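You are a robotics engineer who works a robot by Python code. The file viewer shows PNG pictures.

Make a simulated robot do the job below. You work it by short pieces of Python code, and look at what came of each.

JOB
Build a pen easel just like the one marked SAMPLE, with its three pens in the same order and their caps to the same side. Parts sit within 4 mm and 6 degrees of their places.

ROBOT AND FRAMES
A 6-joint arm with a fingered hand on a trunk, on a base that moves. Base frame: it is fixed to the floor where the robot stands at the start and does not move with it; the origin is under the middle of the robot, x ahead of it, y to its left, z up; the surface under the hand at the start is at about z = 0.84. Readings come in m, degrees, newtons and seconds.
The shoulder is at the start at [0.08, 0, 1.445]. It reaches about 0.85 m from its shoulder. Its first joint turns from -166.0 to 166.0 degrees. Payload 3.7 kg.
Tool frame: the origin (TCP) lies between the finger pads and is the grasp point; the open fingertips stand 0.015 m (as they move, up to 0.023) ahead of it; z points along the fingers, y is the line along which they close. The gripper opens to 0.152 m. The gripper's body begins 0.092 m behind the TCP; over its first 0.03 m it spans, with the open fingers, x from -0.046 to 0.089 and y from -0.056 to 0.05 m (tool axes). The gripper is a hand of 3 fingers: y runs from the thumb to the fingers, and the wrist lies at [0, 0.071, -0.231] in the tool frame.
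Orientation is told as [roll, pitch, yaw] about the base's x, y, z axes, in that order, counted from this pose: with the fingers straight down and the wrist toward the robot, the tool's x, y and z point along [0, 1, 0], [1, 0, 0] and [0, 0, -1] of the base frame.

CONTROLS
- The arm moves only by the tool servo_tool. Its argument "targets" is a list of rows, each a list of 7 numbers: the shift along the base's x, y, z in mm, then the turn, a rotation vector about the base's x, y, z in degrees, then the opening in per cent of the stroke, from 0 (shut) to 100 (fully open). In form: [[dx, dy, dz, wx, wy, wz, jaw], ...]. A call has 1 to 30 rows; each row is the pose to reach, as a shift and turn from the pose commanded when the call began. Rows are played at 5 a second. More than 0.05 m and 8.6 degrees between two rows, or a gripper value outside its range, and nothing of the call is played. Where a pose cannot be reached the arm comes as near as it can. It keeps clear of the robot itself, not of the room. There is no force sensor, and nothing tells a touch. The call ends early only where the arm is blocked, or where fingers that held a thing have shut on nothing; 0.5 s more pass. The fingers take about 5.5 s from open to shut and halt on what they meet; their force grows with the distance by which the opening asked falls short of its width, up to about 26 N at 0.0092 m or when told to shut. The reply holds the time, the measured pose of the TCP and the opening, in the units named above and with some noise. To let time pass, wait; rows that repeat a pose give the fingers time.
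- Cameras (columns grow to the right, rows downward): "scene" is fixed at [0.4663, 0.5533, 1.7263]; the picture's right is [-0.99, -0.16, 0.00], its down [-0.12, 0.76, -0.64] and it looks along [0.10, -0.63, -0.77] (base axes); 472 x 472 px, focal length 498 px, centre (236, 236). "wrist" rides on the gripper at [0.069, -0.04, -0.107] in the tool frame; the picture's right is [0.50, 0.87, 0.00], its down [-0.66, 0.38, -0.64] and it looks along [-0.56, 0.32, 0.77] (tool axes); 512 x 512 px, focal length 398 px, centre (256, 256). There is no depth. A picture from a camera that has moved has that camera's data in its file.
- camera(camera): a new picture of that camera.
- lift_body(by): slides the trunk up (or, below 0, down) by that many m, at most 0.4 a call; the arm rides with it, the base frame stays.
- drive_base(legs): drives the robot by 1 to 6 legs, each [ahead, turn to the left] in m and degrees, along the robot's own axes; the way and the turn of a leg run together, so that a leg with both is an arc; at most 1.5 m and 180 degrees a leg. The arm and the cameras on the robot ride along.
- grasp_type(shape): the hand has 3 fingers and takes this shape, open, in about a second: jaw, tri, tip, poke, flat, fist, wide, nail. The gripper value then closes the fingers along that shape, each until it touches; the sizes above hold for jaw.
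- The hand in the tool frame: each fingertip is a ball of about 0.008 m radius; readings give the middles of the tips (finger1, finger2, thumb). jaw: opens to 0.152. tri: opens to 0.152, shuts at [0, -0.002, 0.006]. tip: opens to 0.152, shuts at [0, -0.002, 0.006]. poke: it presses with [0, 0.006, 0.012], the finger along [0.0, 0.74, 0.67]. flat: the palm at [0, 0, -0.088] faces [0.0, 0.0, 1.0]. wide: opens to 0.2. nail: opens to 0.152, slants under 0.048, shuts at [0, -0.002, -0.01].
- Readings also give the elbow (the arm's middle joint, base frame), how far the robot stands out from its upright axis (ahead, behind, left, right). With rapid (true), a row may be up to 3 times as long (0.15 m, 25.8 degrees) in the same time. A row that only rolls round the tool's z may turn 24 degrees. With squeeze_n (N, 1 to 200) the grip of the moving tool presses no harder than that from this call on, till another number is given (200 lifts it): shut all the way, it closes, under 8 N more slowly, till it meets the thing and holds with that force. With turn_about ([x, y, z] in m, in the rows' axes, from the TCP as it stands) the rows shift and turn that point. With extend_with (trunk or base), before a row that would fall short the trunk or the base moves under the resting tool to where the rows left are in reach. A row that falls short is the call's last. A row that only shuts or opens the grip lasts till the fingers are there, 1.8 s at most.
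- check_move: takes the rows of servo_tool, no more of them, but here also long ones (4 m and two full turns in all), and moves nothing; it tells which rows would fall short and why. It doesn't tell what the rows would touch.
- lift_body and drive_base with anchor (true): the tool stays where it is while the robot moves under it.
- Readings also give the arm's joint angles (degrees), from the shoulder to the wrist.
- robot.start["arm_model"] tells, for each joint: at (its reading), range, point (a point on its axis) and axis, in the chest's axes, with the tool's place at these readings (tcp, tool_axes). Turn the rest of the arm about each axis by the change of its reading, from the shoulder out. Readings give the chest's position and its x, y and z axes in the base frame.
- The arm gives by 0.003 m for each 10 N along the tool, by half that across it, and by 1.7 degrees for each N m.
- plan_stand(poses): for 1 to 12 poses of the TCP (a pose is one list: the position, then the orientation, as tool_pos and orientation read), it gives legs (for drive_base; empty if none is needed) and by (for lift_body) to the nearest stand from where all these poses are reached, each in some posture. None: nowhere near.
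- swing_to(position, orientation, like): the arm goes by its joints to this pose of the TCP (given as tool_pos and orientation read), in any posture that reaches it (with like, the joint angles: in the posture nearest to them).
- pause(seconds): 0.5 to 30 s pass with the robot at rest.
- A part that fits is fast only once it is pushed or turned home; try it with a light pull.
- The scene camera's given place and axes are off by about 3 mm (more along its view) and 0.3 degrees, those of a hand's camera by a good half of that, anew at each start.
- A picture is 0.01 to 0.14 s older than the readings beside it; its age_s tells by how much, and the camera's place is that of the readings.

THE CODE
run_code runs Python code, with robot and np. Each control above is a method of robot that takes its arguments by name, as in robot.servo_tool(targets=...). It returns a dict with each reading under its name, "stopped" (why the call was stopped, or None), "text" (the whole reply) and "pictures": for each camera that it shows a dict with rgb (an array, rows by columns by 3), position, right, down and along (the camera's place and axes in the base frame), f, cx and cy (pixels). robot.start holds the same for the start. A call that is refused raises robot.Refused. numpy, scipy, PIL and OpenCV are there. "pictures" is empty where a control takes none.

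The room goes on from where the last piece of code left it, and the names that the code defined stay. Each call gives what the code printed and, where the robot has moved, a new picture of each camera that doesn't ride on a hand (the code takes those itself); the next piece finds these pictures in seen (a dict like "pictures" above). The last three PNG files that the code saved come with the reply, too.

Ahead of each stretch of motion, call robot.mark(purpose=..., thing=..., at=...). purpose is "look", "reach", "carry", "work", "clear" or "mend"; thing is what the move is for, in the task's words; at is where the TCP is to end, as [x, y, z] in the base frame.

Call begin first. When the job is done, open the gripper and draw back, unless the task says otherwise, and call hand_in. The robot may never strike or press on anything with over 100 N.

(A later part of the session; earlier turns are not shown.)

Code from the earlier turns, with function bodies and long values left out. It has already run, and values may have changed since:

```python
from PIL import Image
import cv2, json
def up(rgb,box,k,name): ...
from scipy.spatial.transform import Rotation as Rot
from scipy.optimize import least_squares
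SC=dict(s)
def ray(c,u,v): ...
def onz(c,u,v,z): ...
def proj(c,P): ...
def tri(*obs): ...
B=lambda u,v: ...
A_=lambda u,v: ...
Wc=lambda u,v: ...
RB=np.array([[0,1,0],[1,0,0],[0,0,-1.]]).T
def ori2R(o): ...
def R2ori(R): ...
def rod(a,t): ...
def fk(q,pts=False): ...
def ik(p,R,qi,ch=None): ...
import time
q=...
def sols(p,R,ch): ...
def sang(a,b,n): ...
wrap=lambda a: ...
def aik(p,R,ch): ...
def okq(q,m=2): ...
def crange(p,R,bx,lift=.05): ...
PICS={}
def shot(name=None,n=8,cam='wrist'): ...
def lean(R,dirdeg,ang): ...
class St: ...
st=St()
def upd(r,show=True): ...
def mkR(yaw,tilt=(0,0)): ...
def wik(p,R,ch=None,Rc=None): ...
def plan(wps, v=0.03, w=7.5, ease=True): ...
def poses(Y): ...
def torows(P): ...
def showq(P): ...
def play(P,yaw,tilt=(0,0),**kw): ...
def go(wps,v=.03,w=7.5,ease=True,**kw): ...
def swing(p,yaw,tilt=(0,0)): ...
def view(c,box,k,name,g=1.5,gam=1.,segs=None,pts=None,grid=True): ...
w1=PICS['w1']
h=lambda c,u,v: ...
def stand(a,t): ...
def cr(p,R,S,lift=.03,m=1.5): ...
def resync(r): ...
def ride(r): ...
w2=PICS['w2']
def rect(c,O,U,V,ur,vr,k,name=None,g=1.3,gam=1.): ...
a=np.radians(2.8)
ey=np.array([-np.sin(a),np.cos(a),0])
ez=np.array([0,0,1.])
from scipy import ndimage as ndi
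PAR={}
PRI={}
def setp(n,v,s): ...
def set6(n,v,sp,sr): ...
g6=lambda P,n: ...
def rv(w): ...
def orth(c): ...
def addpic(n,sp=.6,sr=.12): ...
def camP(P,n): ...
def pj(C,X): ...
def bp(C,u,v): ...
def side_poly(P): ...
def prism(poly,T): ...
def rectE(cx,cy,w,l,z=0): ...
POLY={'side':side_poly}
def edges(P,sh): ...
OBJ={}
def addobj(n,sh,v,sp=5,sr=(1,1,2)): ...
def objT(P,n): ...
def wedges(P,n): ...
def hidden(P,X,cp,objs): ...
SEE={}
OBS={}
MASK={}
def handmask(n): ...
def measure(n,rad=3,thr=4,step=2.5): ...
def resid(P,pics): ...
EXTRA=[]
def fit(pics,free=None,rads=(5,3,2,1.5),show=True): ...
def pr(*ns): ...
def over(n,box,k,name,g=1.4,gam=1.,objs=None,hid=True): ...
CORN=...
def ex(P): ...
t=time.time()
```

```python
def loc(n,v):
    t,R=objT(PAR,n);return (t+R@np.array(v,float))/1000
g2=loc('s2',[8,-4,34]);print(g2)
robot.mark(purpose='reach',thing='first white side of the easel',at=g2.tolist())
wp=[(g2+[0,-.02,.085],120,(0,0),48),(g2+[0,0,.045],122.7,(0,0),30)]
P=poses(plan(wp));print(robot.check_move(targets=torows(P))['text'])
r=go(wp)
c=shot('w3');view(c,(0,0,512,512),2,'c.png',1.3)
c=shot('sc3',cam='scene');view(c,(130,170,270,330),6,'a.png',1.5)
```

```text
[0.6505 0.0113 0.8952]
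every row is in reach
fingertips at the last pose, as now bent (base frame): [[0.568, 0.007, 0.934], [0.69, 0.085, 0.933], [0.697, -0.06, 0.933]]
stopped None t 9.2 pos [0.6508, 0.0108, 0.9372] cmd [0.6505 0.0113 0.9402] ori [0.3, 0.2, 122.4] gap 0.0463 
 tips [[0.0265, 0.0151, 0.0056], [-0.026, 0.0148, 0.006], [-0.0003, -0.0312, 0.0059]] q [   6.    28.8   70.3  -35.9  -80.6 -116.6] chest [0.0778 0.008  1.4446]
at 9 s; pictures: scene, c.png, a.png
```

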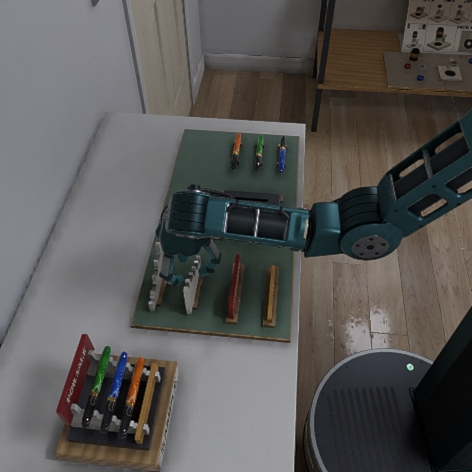

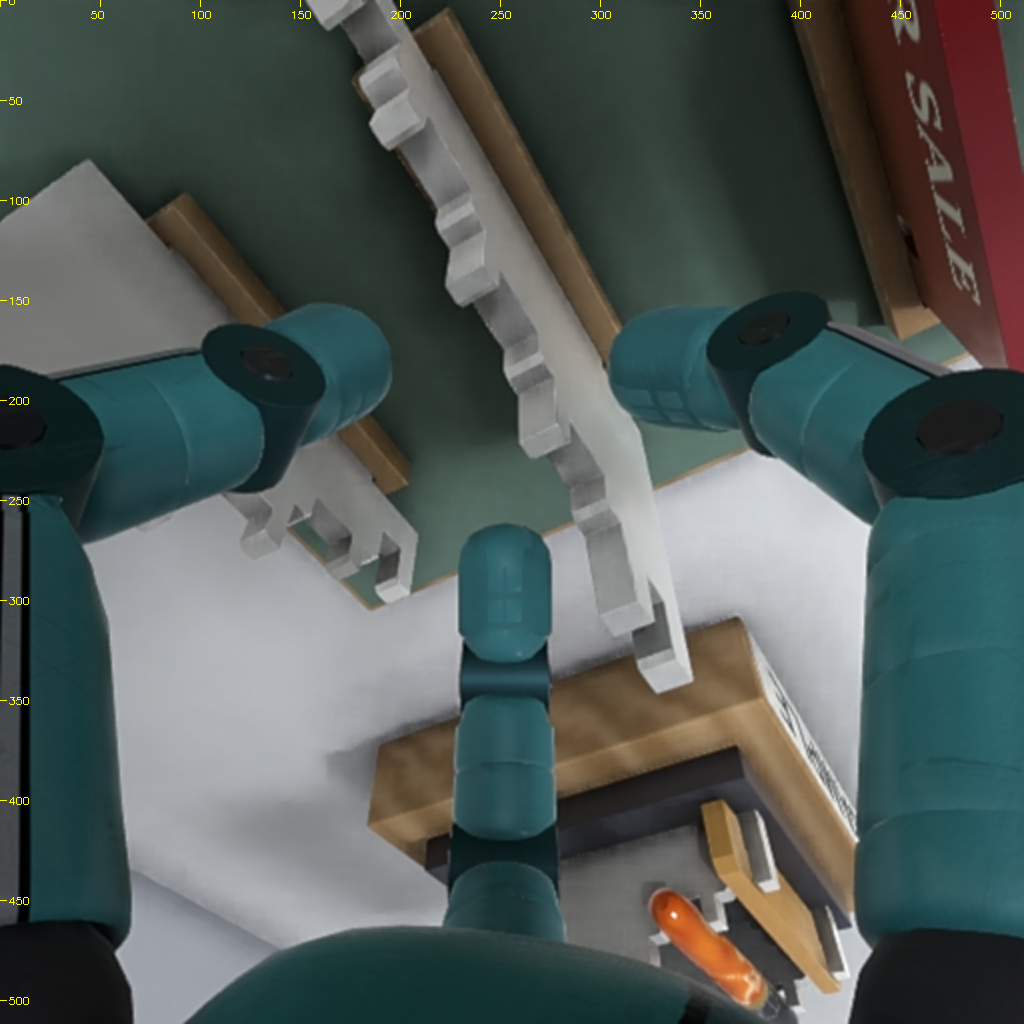

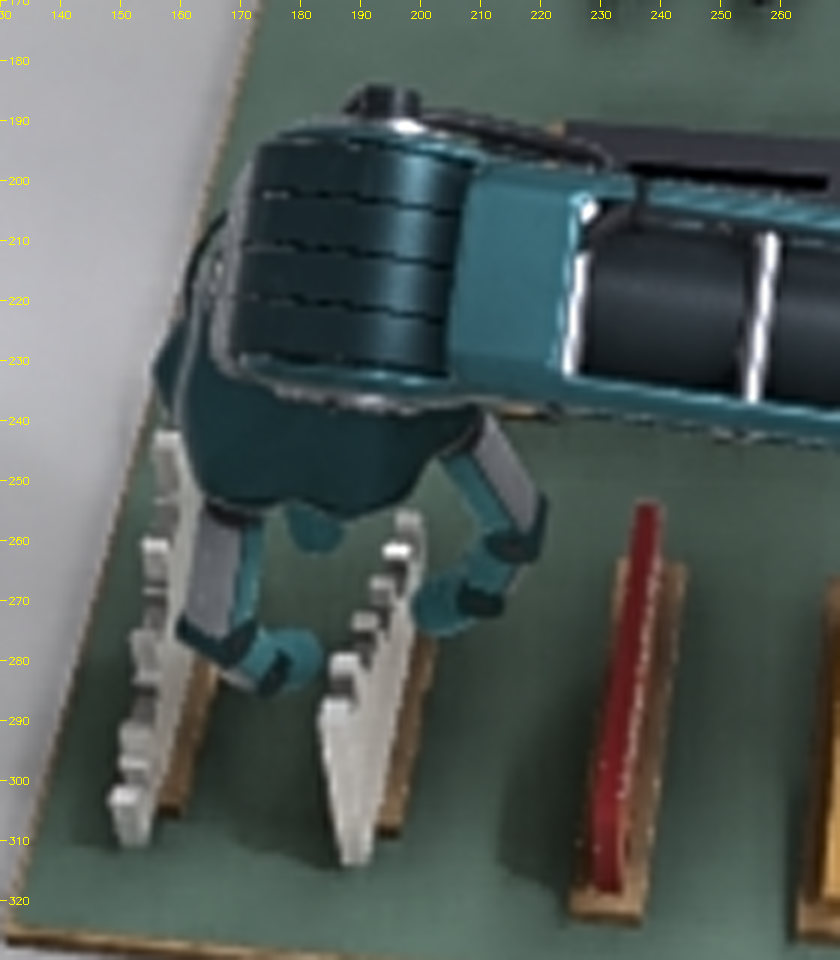

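```python
CT=np.array([69.3,-40,-107.]);CR=Rot.from_matrix(RB.T@orth(PICS['w0'])).as_matrix()
a40=np.radians(40);CR=np.array([[.5,.8660,0],[-.8660*np.cos(a40),.5*np.cos(a40),-np.sin(a40)],[-.8660*np.sin(a40),.5*np.sin(a40),np.cos(a40)]]).T;CR=Rot.from_matrix(CR).as_matrix()
def toolT(n,P=None):
    P=P or PAR;c=PICS[n];d=g6(P,n);p=c['pn']+c['Rn']@d[:3];R=c['Rn']@rv(d[3:])@CR.T
    return p-R@CT,R
addpic('w3');SEE['w3']=['s1','s2']
MASK['w3']=[[(0,178),(100,160),(165,185),(120,250),(0,280)]]
fit(['w3'],free=['w3'],rads=(8,5));fit(list(SEE),rads=(2,1.5))
pr(*[k for k in PAR if '.' not in k],'mount','scene','w0','w1','w2','w3','plate','s1','s2')
p,R=toolT('w3');print(p,R2ori(R))
C=camP(PAR,'w3')
def fing(n,u,v,ang,lat):
    p,R=toolT(n);o,d=bp(camP(PAR,n),u,v);o=R.T@(o-p);d=R.T@d
    er=np.array([np.cos(np.radians(ang)),np.sin(np.radians(ang)),0]);nn=np.cross([0,0,1],er);nn*=np.sign(o@nn)
    X=o+d*(lat-o@nn)/(d@nn);return round(X@er,1),round(X[2],1)
print('thumb',fing('w3',133,181,-90,9),fing('w3',4,214,-90,10),'f1',fing('w3',381.5,164,30,9),fing('w3',480,212.5,30,10))
print('tip',fing('w3',166,181,-90,0),fing('w3',334,183,30,0))
over('w3',(0,0,512,400),2,'a.png')
```

```text
{('w3', 's1'): (218, 0.31), ('w3', 's2'): (535, 0.47)}
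{('w0', 'plate'): (104, 0.09), ('w1', 'plate'): (226, 0.09), ('w1', 's1'): (183, 0.16), ('w1', 's2'): (190, 0.12), ('w2', 'plate'): (23, 0.09), ('w2', 's1'): (235, 0.14), ('w2', 's2'): (317, 0.17), ('sc0', 'plate'): (124, 0.14), ('sc0', 's1'): (44, 0.28), ('sc0', 's2'): (43, 0.15), ('w3', 's1'): (196, 0.19), ('w3', 's2'): (490, 0.22)}
k1 0.002 +- 0.003; fs 1.0 +- 0.002; sk1 -0.006 +- 0.044; sL 127.987 +- 0.165; sT 7.747 +- 0.033; sH 86.044 +- 0.264; sh0 26.013 +- 0.202; sb0 6.807 +- 0.113; sb1 15.303 +- 0.106; sbz 13.553 +- 0.217; sn 34.047 +- 0.084; snw 14.958 +- 0.088; snz 26.421 +- 0.165; snd 8.661 +- 0.096; spx 26.001 +- 0.05; spz 15.982 +- 0.073; ss0 109.803 +- 0.172; ss1 118.359 +- 0.2; ssz 72.376 +- 0.285; st0 24.403 +- 0.236; st1 103.329 +- 0.286; std 11.601 +- 0.186; pW 135.675 +- 0.304; pL 139.962 +- 0.343; slL 80.697 +- 0.259; slW 8.614 +- 0.072; slS 90.371 +- 0.238; slx 0.012 +- 0.105; pH 14.0 +- 3.0; 
 mount [ 0.9  -0.73  0.51 -0.03  0.03 -0.09] +- [0.77 1.18 1.31 0.11 0.13 0.13] 
 scene [-2.48  1.74 -4.06 -0.16 -0.09  0.17] +- [2.53 2.65 2.41 0.13 0.13 0.16] 
 w0 [ 0.17  0.1   0.14 -0.04  0.02  0.02] +- [0.58 0.56 0.53 0.11 0.11 0.1 ] 
 w1 [-0.17 -0.09 -0.34 -0.03 -0.01 -0.06] +- [0.48 0.47 0.44 0.08 0.08 0.07] 
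 w2 [ 0.21 -0.79  0.6   0.07  0.06 -0.  ] +- [0.4  0.42 0.38 0.08 0.08 0.07] 
 w3 [-0.13  0.71 -0.35 -0.01 -0.06  0.01] +- [0.47 0.44 0.46 0.09 0.08 0.07] 
 plate [ 562.71 -215.46  862.11   -0.      0.      2.75] +- [0.65 0.64 1.66 0.02 0.02 0.14] 
 s1 [721.9    7.16 859.61   0.01  -0.02 -87.29] +- [0.79 0.85 1.69 0.17 0.15 0.15] 
 s2 [646.99   3.74 859.81   0.06  -0.3   92.84] +- [0.74 0.72 1.66 0.14 0.16 0.14] 
[651.5876  10.2532 937.9553] [  0.1342   0.1555 122.3985]
thumb (np.float64(41.2), np.float64(-14.0)) (np.float64(59.2), np.float64(-44.0)) f1 (np.float64(45.3), np.float64(-8.2)) (np.float64(57.0), np.float64(-41.6))
tip (np.float64(32.5), np.float64(7.7)) (np.float64(30.4), np.float64(8.3))
at 9 s; pictures: a.png
```

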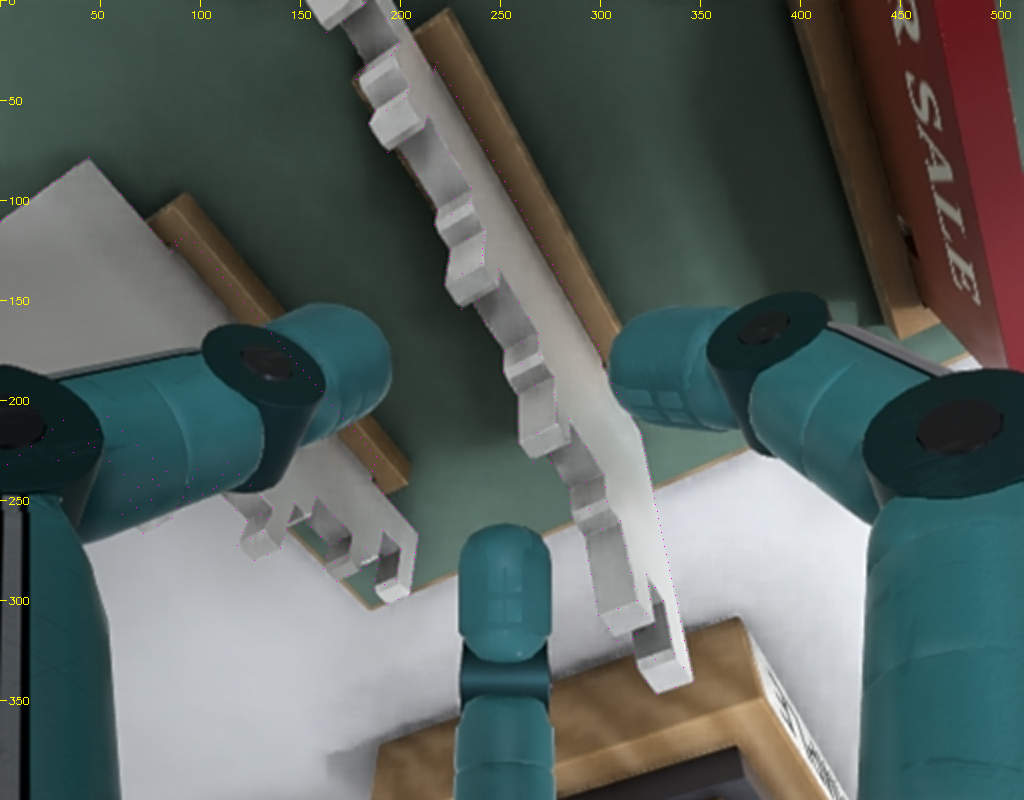

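```python
def sync(n):
    p,R=toolT(n);st.p=p/1000;st.R=R
    z=-R[:,2];ax=np.cross([0,0,1],z);t=np.degrees(np.arcsin(np.linalg.norm(ax)))*ax[:2]/max(np.linalg.norm(ax),1e-12)
    st.tilt=t;y=R2ori(rv([-t[0],-t[1],0])@R)[2];st.yaw+=wrap(y-st.yaw)
def grip(j,**kw):
    r=robot.servo_tool(targets=[[0,0,0,0,0,0,j]],**kw);st.jaw=float(j);upd(r);return r
sync('w3')
g2=loc('s2',[8,-4,35])
r=go([(g2,122.8,(0,0),24)],v=.02)
r=grip(0,squeeze_n=20)
c=shot('w4');view(c,(0,0,512,512),2,'c.png',1.3)
```

```text
stopped None t 10.5 pos [0.6514, 0.0115, 0.8957] cmd [0.6506 0.0117 0.8949] ori [-0.1, -0.3, 122.9] gap 0.0359 
 tips [[0.0219, 0.0123, 0.0059], [-0.0224, 0.0128, 0.006], [0.0003, -0.0271, 0.0055]] q [   6.1   29.4   60.   -36.6  -72.5 -111.2] chest [0.0777 0.0078 1.4446]
stopped None t 12.4 pos [0.6508, 0.0127, 0.8958] cmd [0.6506 0.0117 0.8949] ori [-0.1, -0.3, 122.9] gap 0.0076 
 tips [[0.0131, 0.0081, 0.0073], [-0.0062, 0.0024, 0.0053], [-0.0006, -0.006, 0.0033]] q [   6.    29.3   60.2  -36.6  -72.7 -111.2] chest [0.0778 0.0081 1.4446]
at 13 s; pictures: scene, c.png
```

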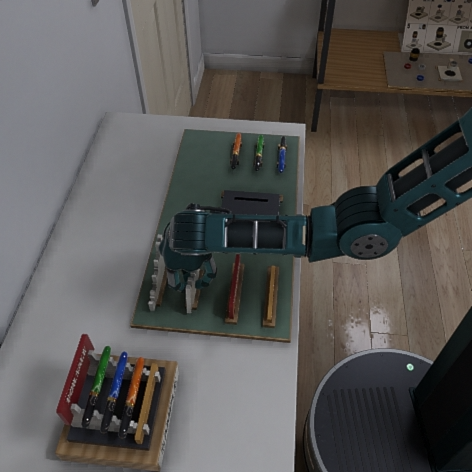

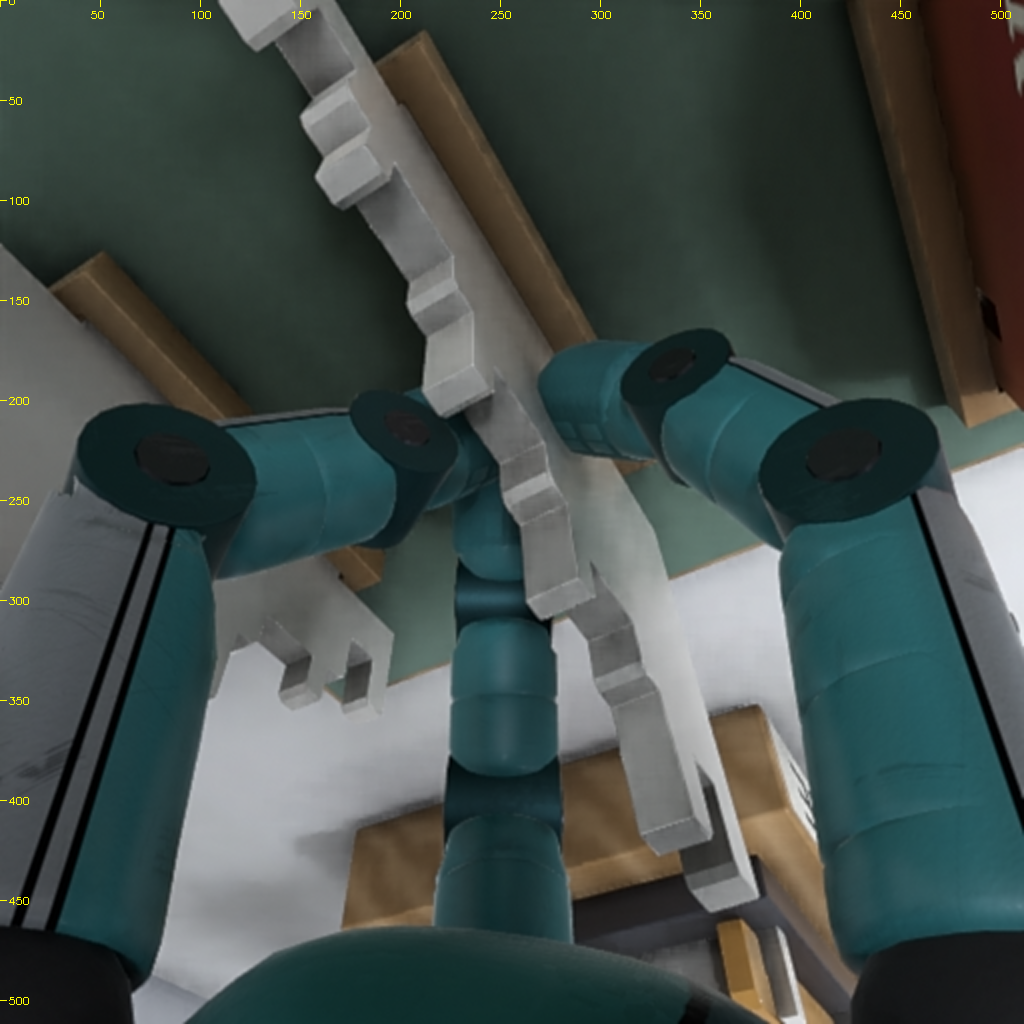

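```python
def setobj(n,sh,t,R,sp=3,sr=(3,3,3)):
    def f(x): return Rot.from_matrix((rv([0,0,x[2]])@rv([x[0],x[1],0]))@R.T).as_rotvec()
    x=least_squares(f,[0,0,np.degrees(np.arctan2(R[1,0],R[0,0]))]).x
    addobj(n,sh,[*t,*x],sp,sr)
def inhand(pic,o):
    p,R=toolT(pic);t,Ro=objT(PAR,o);return R.T@(t-p),R.T@Ro
addpic('w4');setobj('s2a','side',*objT(PAR,'s2'));SEE['w4']=['s1','s2a']
FM=[[(0,240),(40,200),(170,203),(180,192),(215,196),(232,230),(200,280),(110,295),(110,512),(0,512)],[(305,190),(330,160),(420,195),(475,200),(512,330),(512,512),(400,512),(385,270)],[(225,280),(262,280),(278,315),(278,465),(218,465)],[(80,512),(130,470),(200,460),(330,470),(410,512)]]
MASK['w4']=FM
fit(['w4'],free=['w4','s2a'],rads=(8,5,3));fit(list(SEE),rads=(2,1.5),show=False)
pr('sT','sL','mount','w3','w4','plate','s1','s2','s2a')
p,R=toolT('w4');print(p,R2ori(R));print(inhand('w4','s2a'))
t,Ro=objT(PAR,'s2a');print([(Ro.T@(p+R@(np.array(f)*1000)-t)).round(1) for f in st.last['fingertips']])
over('w4',(0,0,512,512),2,'a.png')
for cz in (1.445,1.42,1.40,1.39,1.38,1.37,1.36):
    print(cz,[None if (q:=wik(loc('plate',[8,-49,35+dz]),mkR(32.75),np.r_[st.ch[:2],cz])) is None else q[[2,4]].round(1) for dz in (0,15,30,60)])
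```

```text
{('w4', 's1'): (176, 0.24), ('w4', 's2a'): (674, 0.34)}
sT 7.841 +- 0.023; sL 128.002 +- 0.142; 
 mount [ 0.91 -1.31  0.95 -0.06  0.04 -0.04] +- [0.73 1.07 1.18 0.11 0.12 0.12] 
 w3 [-0.37  0.97 -0.41 -0.06 -0.05 -0.05] +- [0.4  0.38 0.4  0.08 0.08 0.07] 
 w4 [ 0.4  -0.57  0.28  0.07 -0.03  0.12] +- [0.44 0.44 0.46 0.1  0.1  0.08] 
 plate [ 562.9  -215.28  861.48    0.      0.      2.73] +- [0.63 0.61 1.47 0.02 0.02 0.14] 
 s1 [722.19   7.39 859.32  -0.03   0.02 -87.29] +- [0.71 0.79 1.46 0.16 0.13 0.14] 
 s2 [647.27   3.88 859.51   0.03  -0.31  92.81] +- [0.66 0.68 1.44 0.13 0.14 0.13] 
 s2a [646.44   1.92 861.8   -2.9   -1.26  92.72] +- [0.69 0.71 1.44 0.16 0.16 0.15] 
[650.821   12.0436 896.3016] [  0.0437  -0.3382 122.8629]
(array([ 9.1488, -6.3255, 34.4688]), array([[-0.5015,  0.8634,  0.0555],
       [ 0.865 ,  0.5017,  0.0123],
       [-0.0172,  0.0542, -0.9984]]))
[array([11. ,  9.2, 27.5]), array([ 15.7, -10.5,  28.4]), array([ 5.7, -9.9, 30.6])]
1.445 [None, None, None, array([  34.6, -103.6])]
1.42 [None, array([ 20.6, -95.7]), array([  32.1, -102.1]), array([  43.6, -109.5])]
1.4 [array([ 25.8, -98.4]), array([  34.6, -103.6]), array([  40.4, -107.3]), array([  48.8, -113.4])]
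1.39 [array([  32.1, -102.1]), array([  38.6, -106.2]), array([  43.6, -109.5]), array([  51. , -115.1])]
1.38 [array([  36.7, -104.9]), array([  42. , -108.5]), array([  46.3, -111.5]), array([  53. , -116.7])]
1.37 [array([  40.4, -107.3]), array([  45. , -110.5]), array([  48.8, -113.4]), array([  54.8, -118.3])]
1.36 [array([  43.6, -109.5]), array([  47.6, -112.4]), array([  51. , -115.1]), array([  56.5, -119.8])]
at 13 s; pictures: a.png
```

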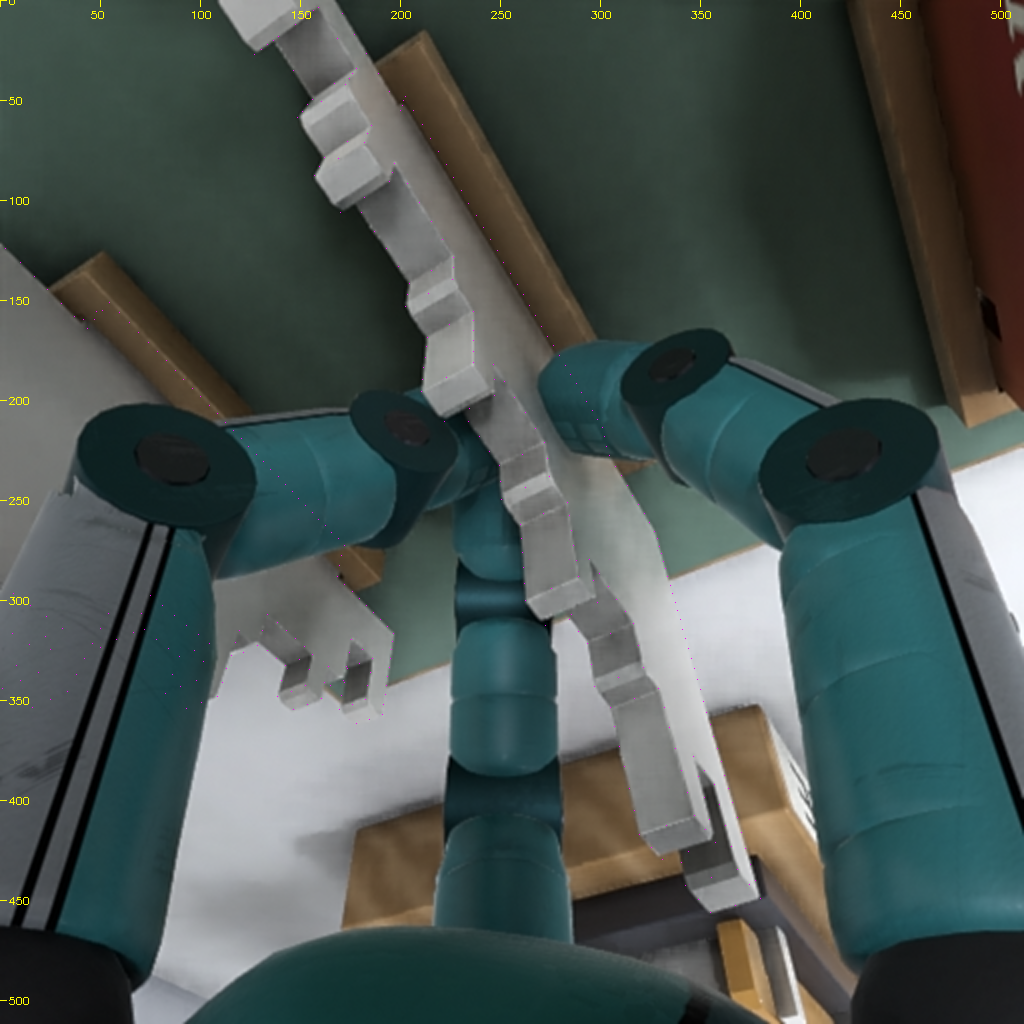

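```python
robot.mark(purpose='carry',thing='first white side of the easel',at=loc('plate',[10,-49,35]).tolist())
H=inhand('w4','s2a')
r=go([(st.p+[-.0006,0,.016],122.8,(0,0),0),(st.p+[-.002,-.012,.045],122.8,(0,0),0)],v=.012)
def held(n,o,sh,H,others,mask=FM,rads=(8,5,3,1.5)):
    c=shot(n);addpic(n);p,R=toolT(n);setobj(o,sh,p+R@H[0],R@H[1],4,(4,4,4));SEE[n]=others+[o];MASK[n]=mask
    fit([n],free=[n,o],rads=rads);pr(n,o);H2=inhand(n,o)
    print('in-hand change',H2[0]-H[0],Rot.from_matrix(H[1].T@H2[1]).as_rotvec(degrees=True));return H2
H=held('w5','s2b','side',H,['s1'])
over('w5',(0,0,512,512),2,'a.png')
c=shot('sc5',cam='scene');view(c,(130,170,270,330),6,'b.png',1.5)
```

```text
stopped None t 14.2 pos [0.6487, -0.0008, 0.942] cmd [ 0.6486 -0.0003  0.9399] ori [-0.1, -0.2, 122.9] gap 0.0076 
 tips [[0.0131, 0.0081, 0.0073], [-0.0062, 0.0024, 0.0053], [0.0001, -0.0057, 0.0035]] q [   7.5   28.    72.5  -34.7  -80.7 -119. ] chest [0.0777 0.008  1.4446]
{('w5', 's1'): (141, 0.14), ('w5', 's2b'): (640, 0.24)}

 w5 [-0.24 -0.23 -0.05 -0.04 -0.04 -0.02] +- [0.28 0.22 0.15 0.06 0.07 0.06] 
 s2b [645.14  -9.97 907.09  -3.83  -1.    93.68] +- [0.12 0.09 0.16 0.08 0.08 0.06] 
in-hand change [-0.3844 -0.2047 -0.2111] [-0.6931  0.2734  0.9306]
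at 14 s; pictures: scene, a.png, b.png
```

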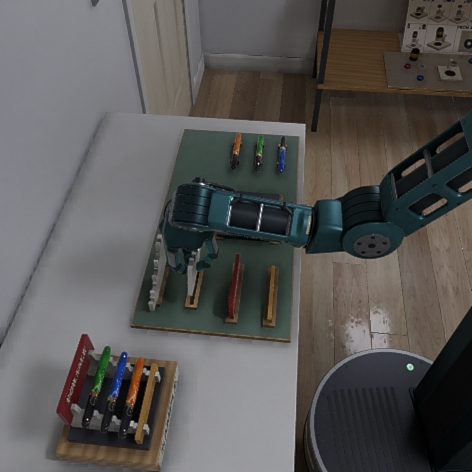

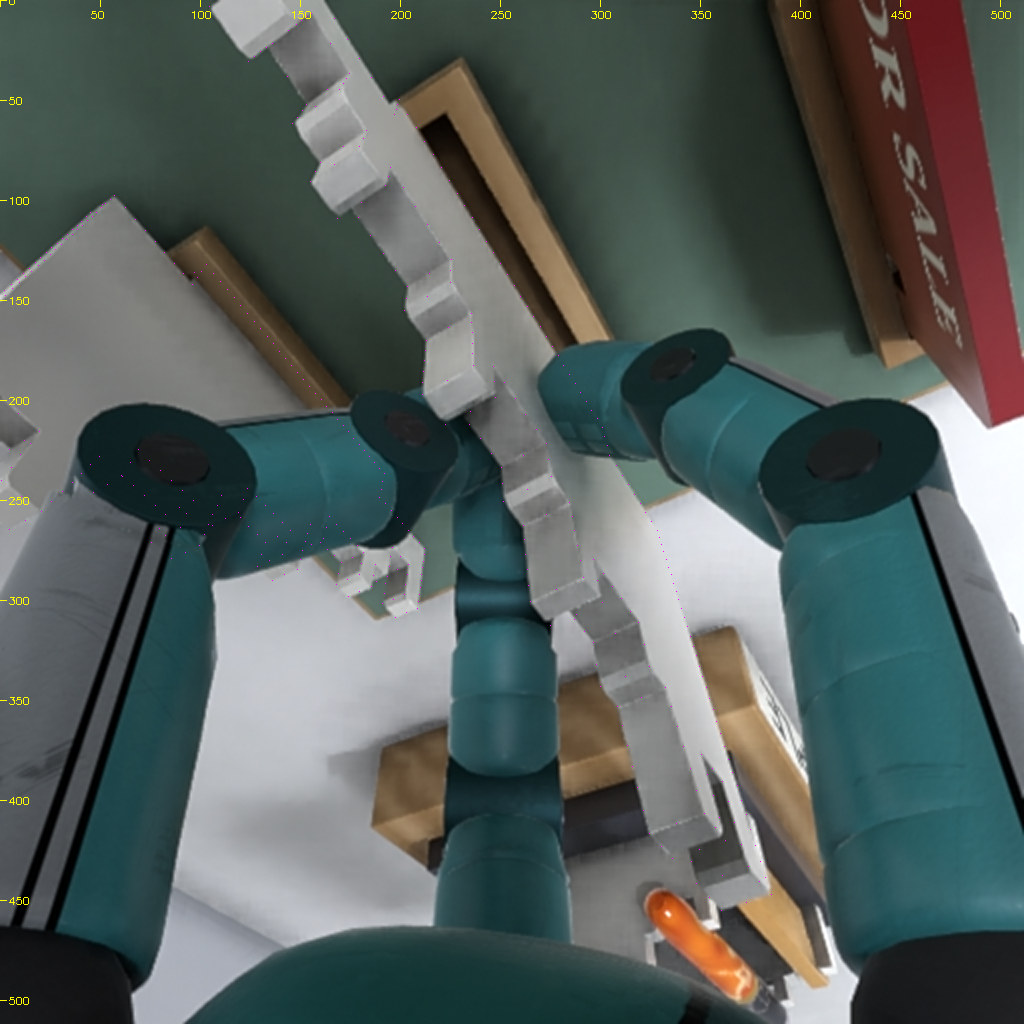

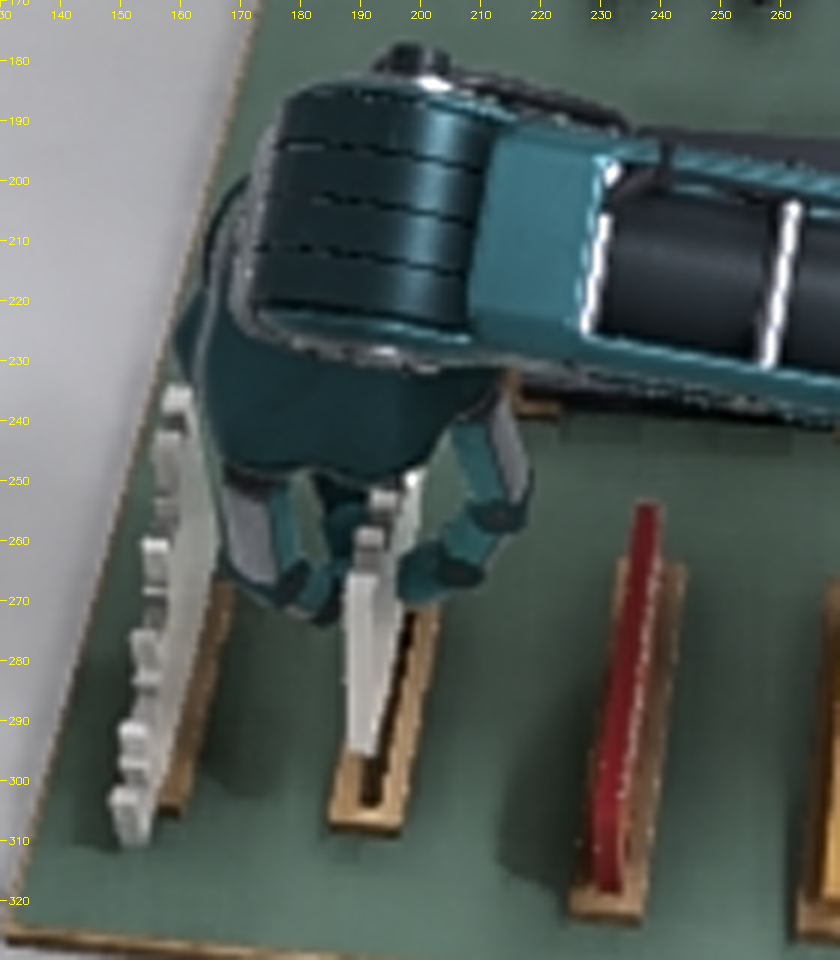

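```python
def yt(R,ref):
    z=-R[:,2];ax=np.cross([0,0,1],z);t=np.degrees(np.arcsin(np.linalg.norm(ax)))*ax[:2]/max(np.linalg.norm(ax),1e-12)
    y=R2ori(rv([-t[0],-t[1],0])@R)[2];return ref+wrap(y-ref),t
def toolfor(H,t,Ro,ref):
    R=Ro@H[1].T;p=(np.array(t)-R@H[0])/1000;y,tl=yt(R,ref);return p,y,tl
Rp=objT(PAR,'plate')[1]
p,y,tl=toolfor(H,loc('plate',[0,-PAR['slS']/2,72])*1000,Rp,33);print(p,y,tl)
for cz in (1.41,1.40,1.39,1.38):
    print(cz,[None if (q:=wik(p+[0,0,(dz-72)/1000],mkR(y,tl),np.r_[st.ch[:2],cz])) is None else q[[2,4]].round(1) for dz in (-3,15,30,60)])
wp=[(np.array([.625,-.11,.962]),110,tl*.3,0),(p,y,tl,0)]
P=poses(plan(wp));showq(P[::2]);print(robot.check_move(targets=torows(P))['text'])
over('w5',(140,0,300,190),6,'a.png',1.3,1)
```

```text
[ 0.5757 -0.2667  0.9672] 31.9416856445784 [3.778  0.8404]
1.41 [None, None, None, array([  35.2, -108.5])]
1.4 [None, None, array([  24.8, -102.1]), array([  38.7, -110.9])]
1.39 [None, array([ 19.8, -99.3]), array([  30.9, -105.7]), array([  41.6, -113. ])]
1.38 [None, array([  28.2, -104.1]), array([  35.2, -108.5]), array([  44.2, -115. ])]
[ 0.6464 -0.0111  0.9423] [ -0.   -0.1 122. ] 0.0 [   8.8   27.8   72.8  -34.7  -80.5 -119.3] 
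[ 0.6365 -0.0597  0.9536] [ -0.2  -0.6 117.5] 0.0 [  14.8   27.1   76.6  -33.4  -82.4 -122.4] 
[ 0.6239 -0.1141  0.9622] [ -0.1  -1.2 109.1] 0.0 [  21.5   27.9   77.3  -33.4  -84.9 -121.9] 
[ 0.6102 -0.1657  0.9645] [ 0.2 -1.9 95.5] 0.0 [  27.6   30.7   73.   -35.2  -88.4 -115.3] 
[ 0.5996 -0.2035  0.9658] [ 0.9 -2.3 81.4] 0.0 [  32.    34.7   66.3  -37.   -92.4 -106.4] 
[ 0.5911 -0.2308  0.9666] [ 1.7 -2.4 67.2] 0.0 [ 35.3  39.3  57.8 -37.9 -96.5 -96. ] 
[ 0.5841 -0.2501  0.967 ] [ 2.6 -2.2 53.1] 0.0 [  37.8   44.5   47.4  -37.2 -100.2  -84.2] 
[ 0.5783 -0.2626  0.9672] [ 3.3 -1.7 39. ] 0.0 [  40.    51.1   33.7  -34.5 -102.2  -70.6] 
[ 0.5757 -0.2667  0.9672] [ 3.7 -1.3 31.9] 0.0 [  40.9   56.2   22.6  -32.2 -100.8  -62.3] !!
every row is in reach
fingertips at the last pose, as now bent (base frame): [[0.576, -0.251, 0.963], [0.581, -0.269, 0.963], [0.571, -0.269, 0.966]]
at 14 s; pictures: scene, a.png
```

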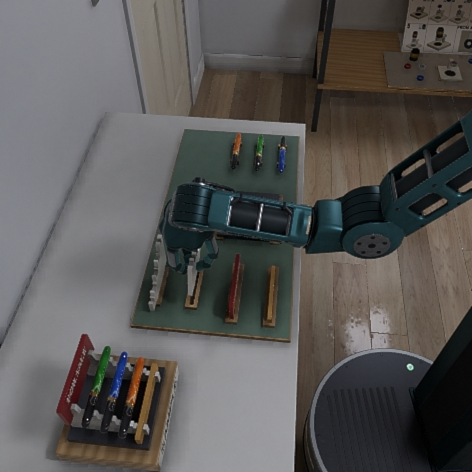

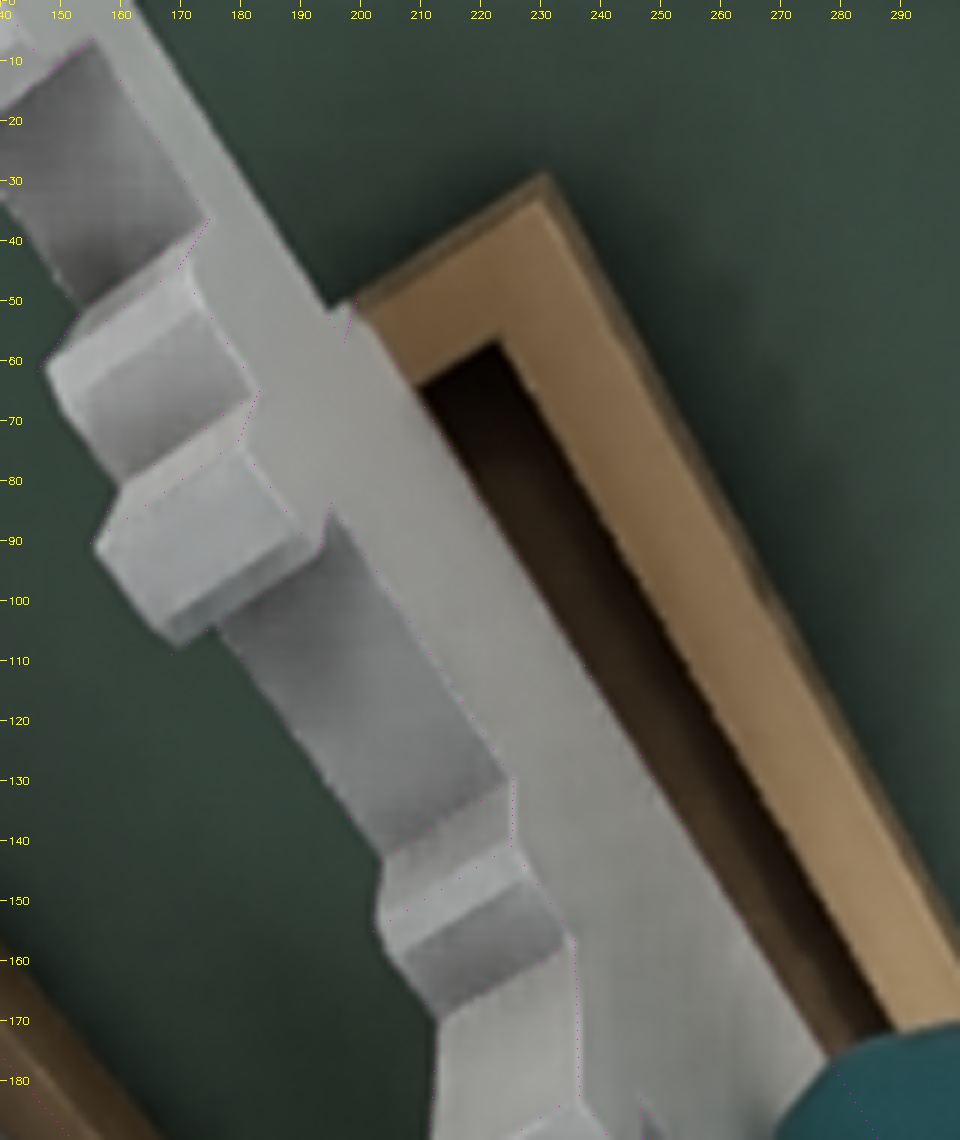

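```python
p,y,tl=toolfor(H,loc('plate',[0,-PAR['slS']/2,104])*1000,Rp,33)
wp=[(np.array([.625,-.11,.98]),110,tl*.3,0),(p,y,tl,0)]
P=poses(plan(wp));tx=robot.check_move(targets=torows(P))['text'];print(tx);assert tx.startswith('every')
r=go(wp)
H=held('w6','s2c','side',H,['plate'])
r=robot.lift_body(by=-.082);ride(r)
H=held('w7','s2d','side',H,['plate'])
over('w6',(0,0,512,512),2,'a.png');over('w7',(0,0,512,512),2,'b.png')
c=shot('sc7',cam='scene');view(c,(195,120,315,250),8,'c.png',1.5)
```

```text
every row is in reach
fingertips at the last pose, as now bent (base frame): [[0.576, -0.251, 0.995], [0.581, -0.269, 0.995], [0.571, -0.269, 0.998]]
stopped None t 17.8 pos [0.5761, -0.2656, 1.001] cmd [ 0.5757 -0.2667  0.9992] ori [3.4, -1.3, 32.1] gap 0.0074 
 tips [[0.0131, 0.0081, 0.0073], [-0.0062, 0.0024, 0.0053], [0.0001, -0.0057, 0.0035]] q [  40.8   51.1   41.1  -34.4 -111.9  -69.9] chest [0.0777 0.0077 1.4446]
{('w6', 'plate'): (123, 0.2), ('w6', 's2c'): (604, 0.25)}

 w6 [-0.25 -0.57  0.62  0.04 -0.06 -0.05] +- [0.39 0.37 0.27 0.09 0.08 0.07] 
 s2c [ 566.68 -258.94  965.89   -0.37   -0.16    2.86] +- [0.2  0.17 0.23 0.09 0.11 0.07] 
in-hand change [-0.0709 -0.0122  0.1383] [-0.1416  0.0558 -0.1263]
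stopped None t 19.4 pos [0.576, -0.2662, 0.9193] cmd [ 0.5758 -0.2677  0.9166] ori [3.4, -1.4, 32.2] gap 0.0074 
 tips [[0.0131, 0.0081, 0.0073], [-0.0062, 0.0024, 0.0053], [0.0001, -0.0057, 0.0035]] q [  40.8   51.4   40.6  -34.4 -111.6  -69.9] chest [0.0778 0.0067 1.3619]
{('w7', 'plate'): (83, 0.24), ('w7', 's2d'): (629, 0.21)}

 w7 [ 1.18 -0.42 -0.27  0.04  0.12 -0.01] +- [0.31 0.3  0.23 0.1  0.09 0.07] 
 s2d [ 567.52 -259.86  884.82   -0.17   -0.19    3.04] +- [0.18 0.07 0.18 0.1  0.11 0.07] 
in-hand change [-0.0006 -0.0139  0.0043] [0.0067 0.0269 0.0192]
at 19 s; pictures: scene, a.png, b.png, c.png
```

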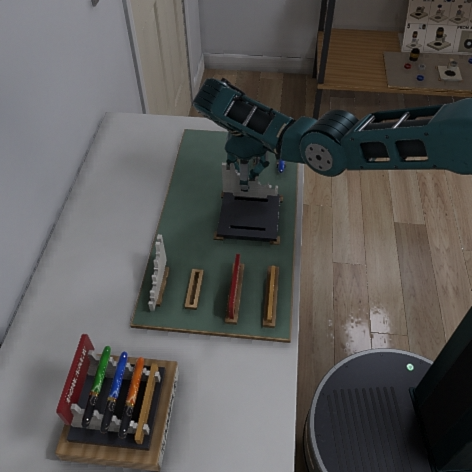

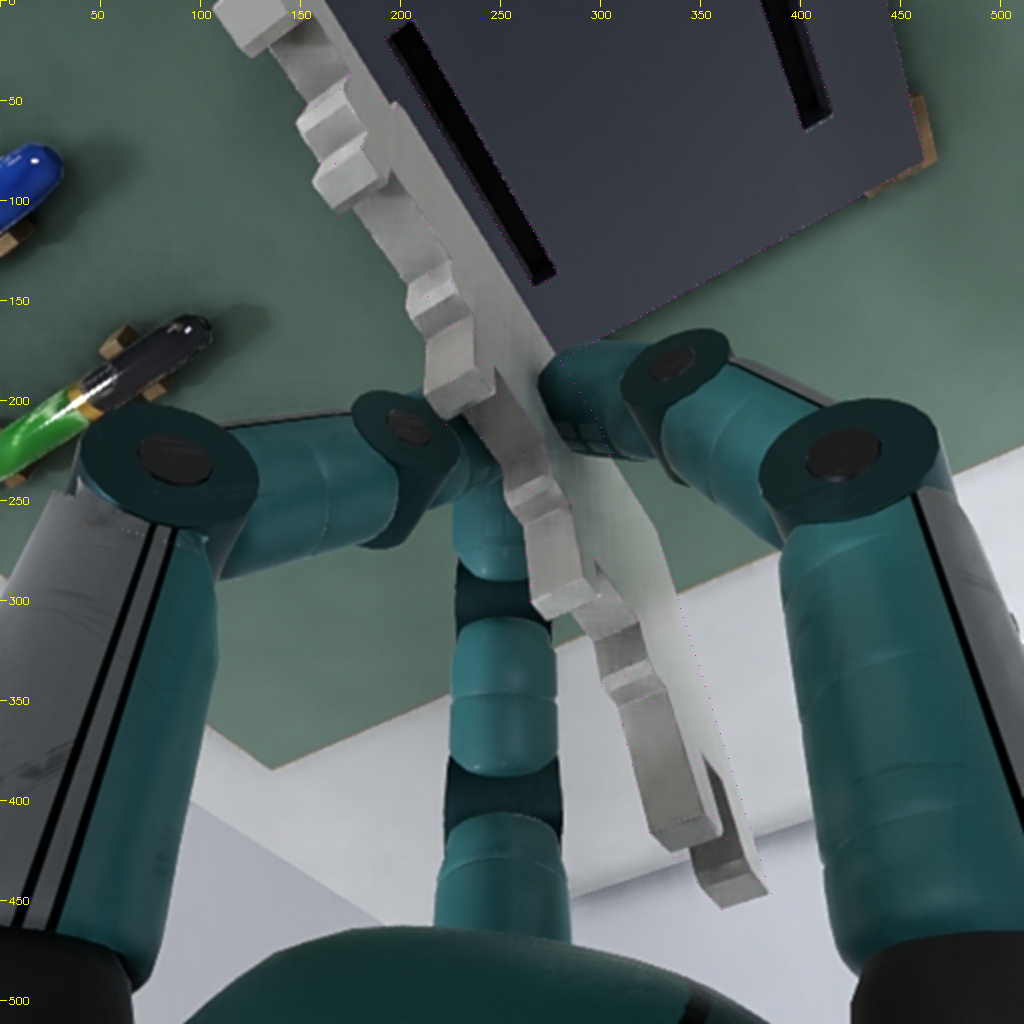

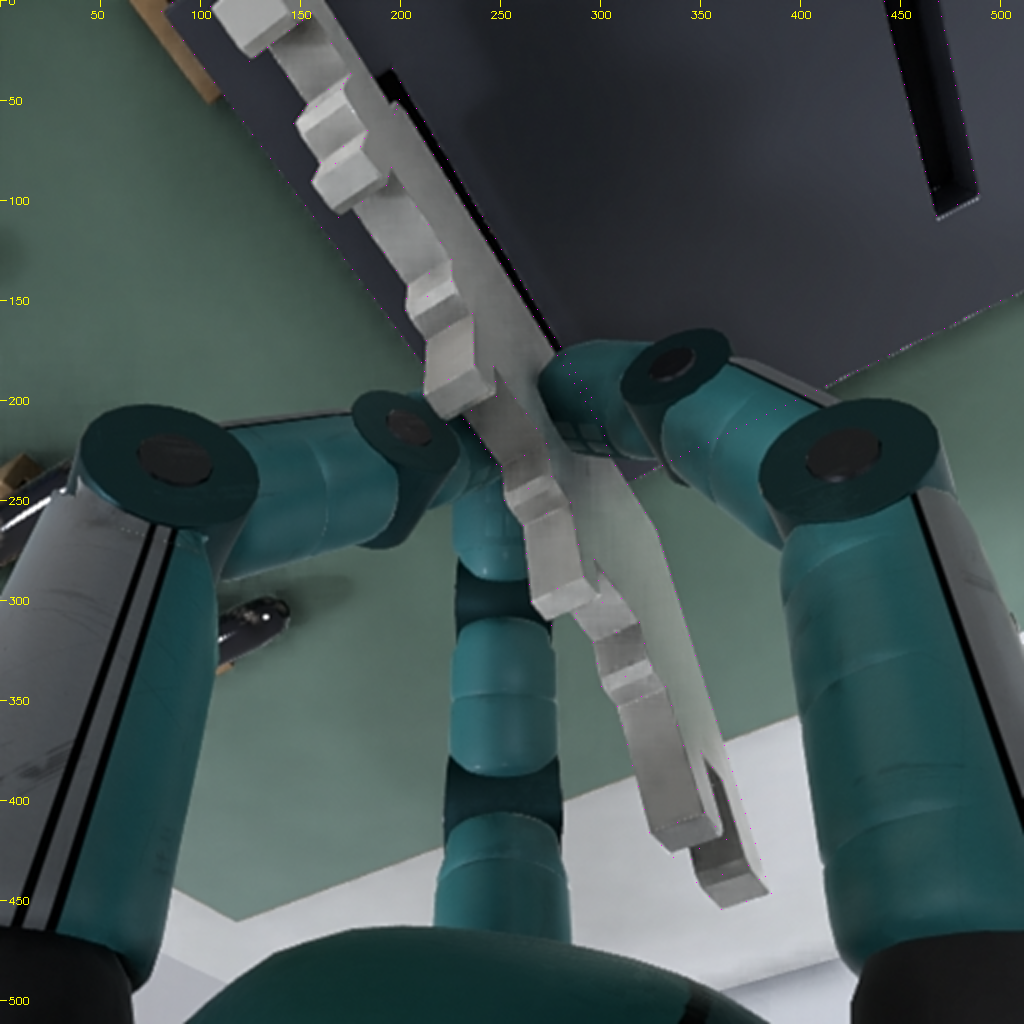

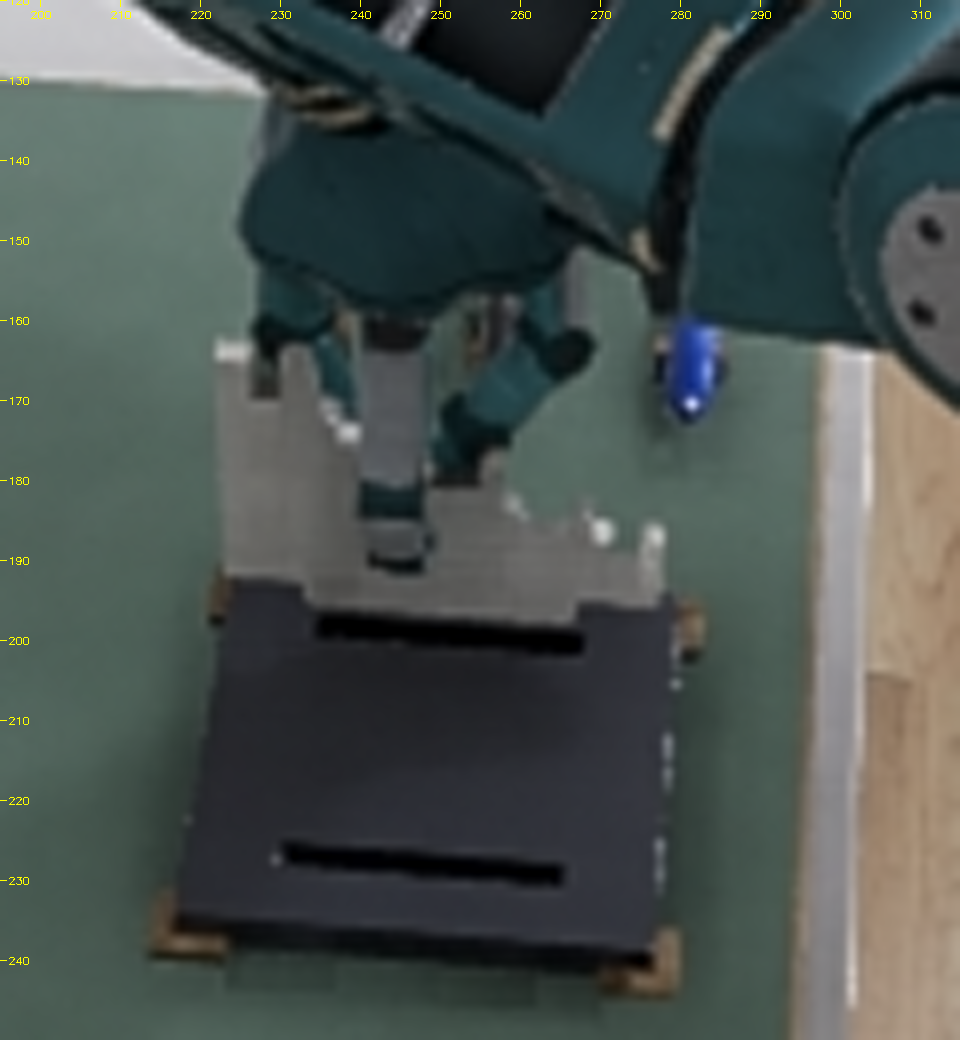

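```python
def rel(o,ref='plate',P=None):
    P=P or PAR;t,R=objT(P,o);t0,R0=objT(P,ref);return R0.T@(t-t0),Rot.from_matrix(R0.T@R).as_rotvec(degrees=True)
addpic('sc7');SEE['sc7']=['plate','s2d'];MASK['sc7']=[[(226,140),(272,140),(270,168),(258,183),(250,194),(238,194),(236,175),(226,170)]]
FM.append([(268,190),(285,170),(320,168),(325,232),(285,232)])
t=time.time();fit(list(SEE),rads=(1.5,1.5),show=False);print(time.time()-t)
pr(*[k for k in PAR if '.' not in k],'mount','scene','w6','w7','plate','s2d')
print(rel('s2d'),rel('s2c'))
over('sc7',(205,150,295,250),10,'c.png',1.5)
```

```text
6.598620891571045
k1 0.003 +- 0.002; fs 1.001 +- 0.002; sk1 0.006 +- 0.044; sL 127.631 +- 0.1; sT 7.862 +- 0.015; sH 85.851 +- 0.179; sh0 26.029 +- 0.126; sb0 6.824 +- 0.078; sb1 15.286 +- 0.072; sbz 13.609 +- 0.121; sn 33.951 +- 0.06; snw 15.206 +- 0.041; snz 26.28 +- 0.115; snd 8.639 +- 0.045; spx 25.957 +- 0.03; spz 15.976 +- 0.041; ss0 109.448 +- 0.095; ss1 117.962 +- 0.11; ssz 72.171 +- 0.185; st0 24.336 +- 0.102; st1 103.549 +- 0.271; std 11.374 +- 0.128; pW 135.468 +- 0.244; pL 139.67 +- 0.265; slL 80.732 +- 0.194; slW 8.702 +- 0.048; slS 90.215 +- 0.169; slx 0.061 +- 0.09; pH 14.0 +- 3.0; 
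 mount [ 1.29 -2.04  0.52 -0.09 -0.05 -0.08] +- [0.53 0.87 1.   0.1  0.11 0.11] 
 scene [-1.06  1.06 -3.07 -0.19 -0.16  0.17] +- [2.45 2.53 2.16 0.13 0.13 0.14] 
 w6 [-0.48 -0.28  0.46  0.01 -0.09 -0.05] +- [0.46 0.43 0.37 0.1  0.09 0.08] 
 w7 [ 0.83 -0.03 -0.39  0.    0.09 -0.01] +- [0.44 0.4  0.36 0.1  0.1  0.08] 
 plate [ 562.32 -215.56  861.83    0.     -0.      2.7 ] +- [0.45 0.43 1.23 0.02 0.02 0.13] 
 s2d [ 567.07 -259.91  885.18   -0.3    -0.15    2.97] +- [0.5  0.45 1.22 0.14 0.14 0.14] 
(array([  2.6581, -44.5213,  23.3523]), array([-0.2966, -0.1543,  0.2693])) (array([  1.8139, -43.4085, 104.3681]), array([-0.5103, -0.1424,  0.0907]))
at 19 s; pictures: c.png
```

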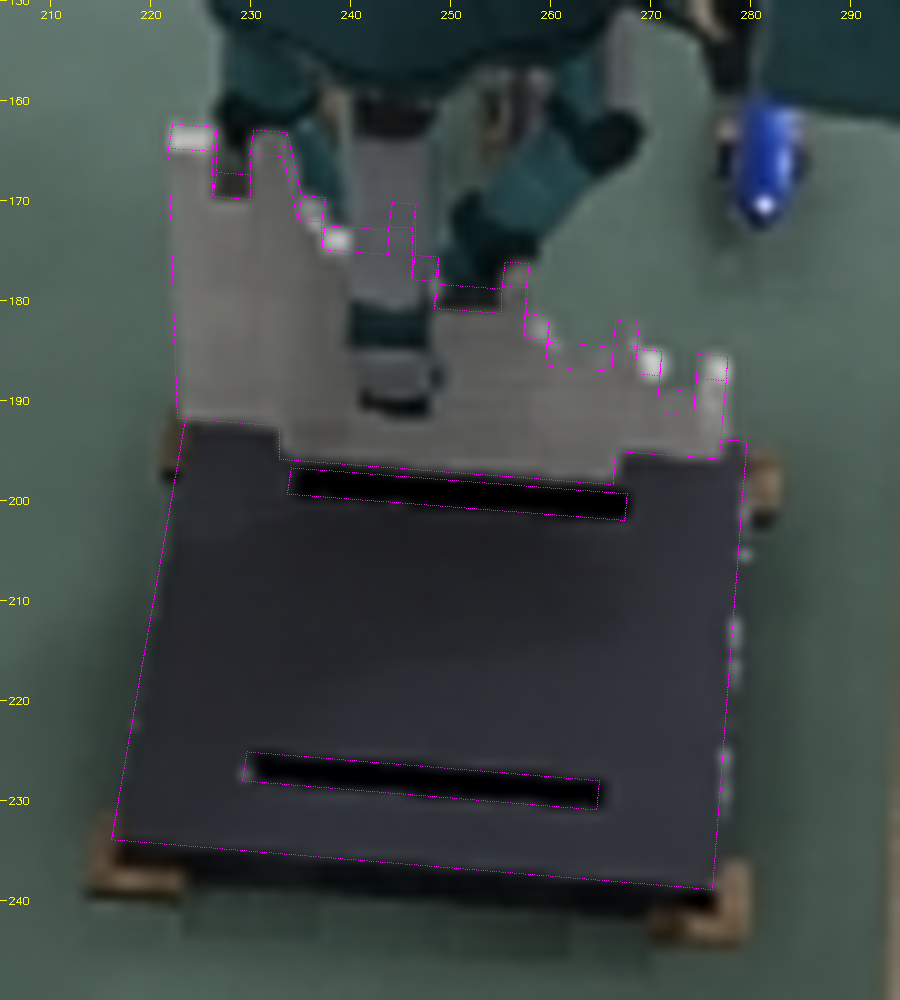

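```python
def aim(o,tt,Rt=np.eye(3),ref='plate'):
    t,R=objT(PAR,o);t0,R0=objT(PAR,ref);t1=t0+R0@np.array(tt,float);D=R0@Rt@R.T
    p=(t1+D@(st.p*1000-t))/1000;y,tl=yt(D@st.R,st.yaw);return p,y,tl
r=go([(*aim('s2d',[0.1,-45.1,13.5]),0)],v=.006)
H=held('w8','s2e','side',H,['plate'],rads=(4,2,1.5));print(rel('s2e'))
over('w8',(140,0,300,190),6,'a.png',1.6,1)
```

```text
stopped None t 20.5 pos [0.5737, -0.2671, 0.9085] cmd [ 0.5734 -0.2686  0.9066] ori [4.1, -1.6, 31.7] gap 0.0074 
 tips [[0.0131, 0.0081, 0.0073], [-0.0062, 0.0024, 0.0053], [0.0001, -0.0057, 0.0035]] q [  41.2   52.    37.1  -33.4 -109.5  -68.3] chest [0.078  0.0067 1.362 ]
{('w8', 'plate'): (83, 0.22), ('w8', 's2e'): (622, 0.21)}

 w8 [ 0.67 -0.48  0.81  0.02  0.02 -0.16] +- [0.31 0.27 0.19 0.1  0.09 0.07] 
 s2e [ 564.64 -260.01  874.93    0.03    0.05    2.45] +- [0.14 0.07 0.16 0.1  0.11 0.07] 
in-hand change [ 0.694  -0.1724  0.0106] [-0.0949  0.0639 -0.0412]
(array([  0.2251, -44.5041,  13.0996]), array([ 0.0275,  0.0505, -0.252 ]))
at 20 s; pictures: scene, a.png
```

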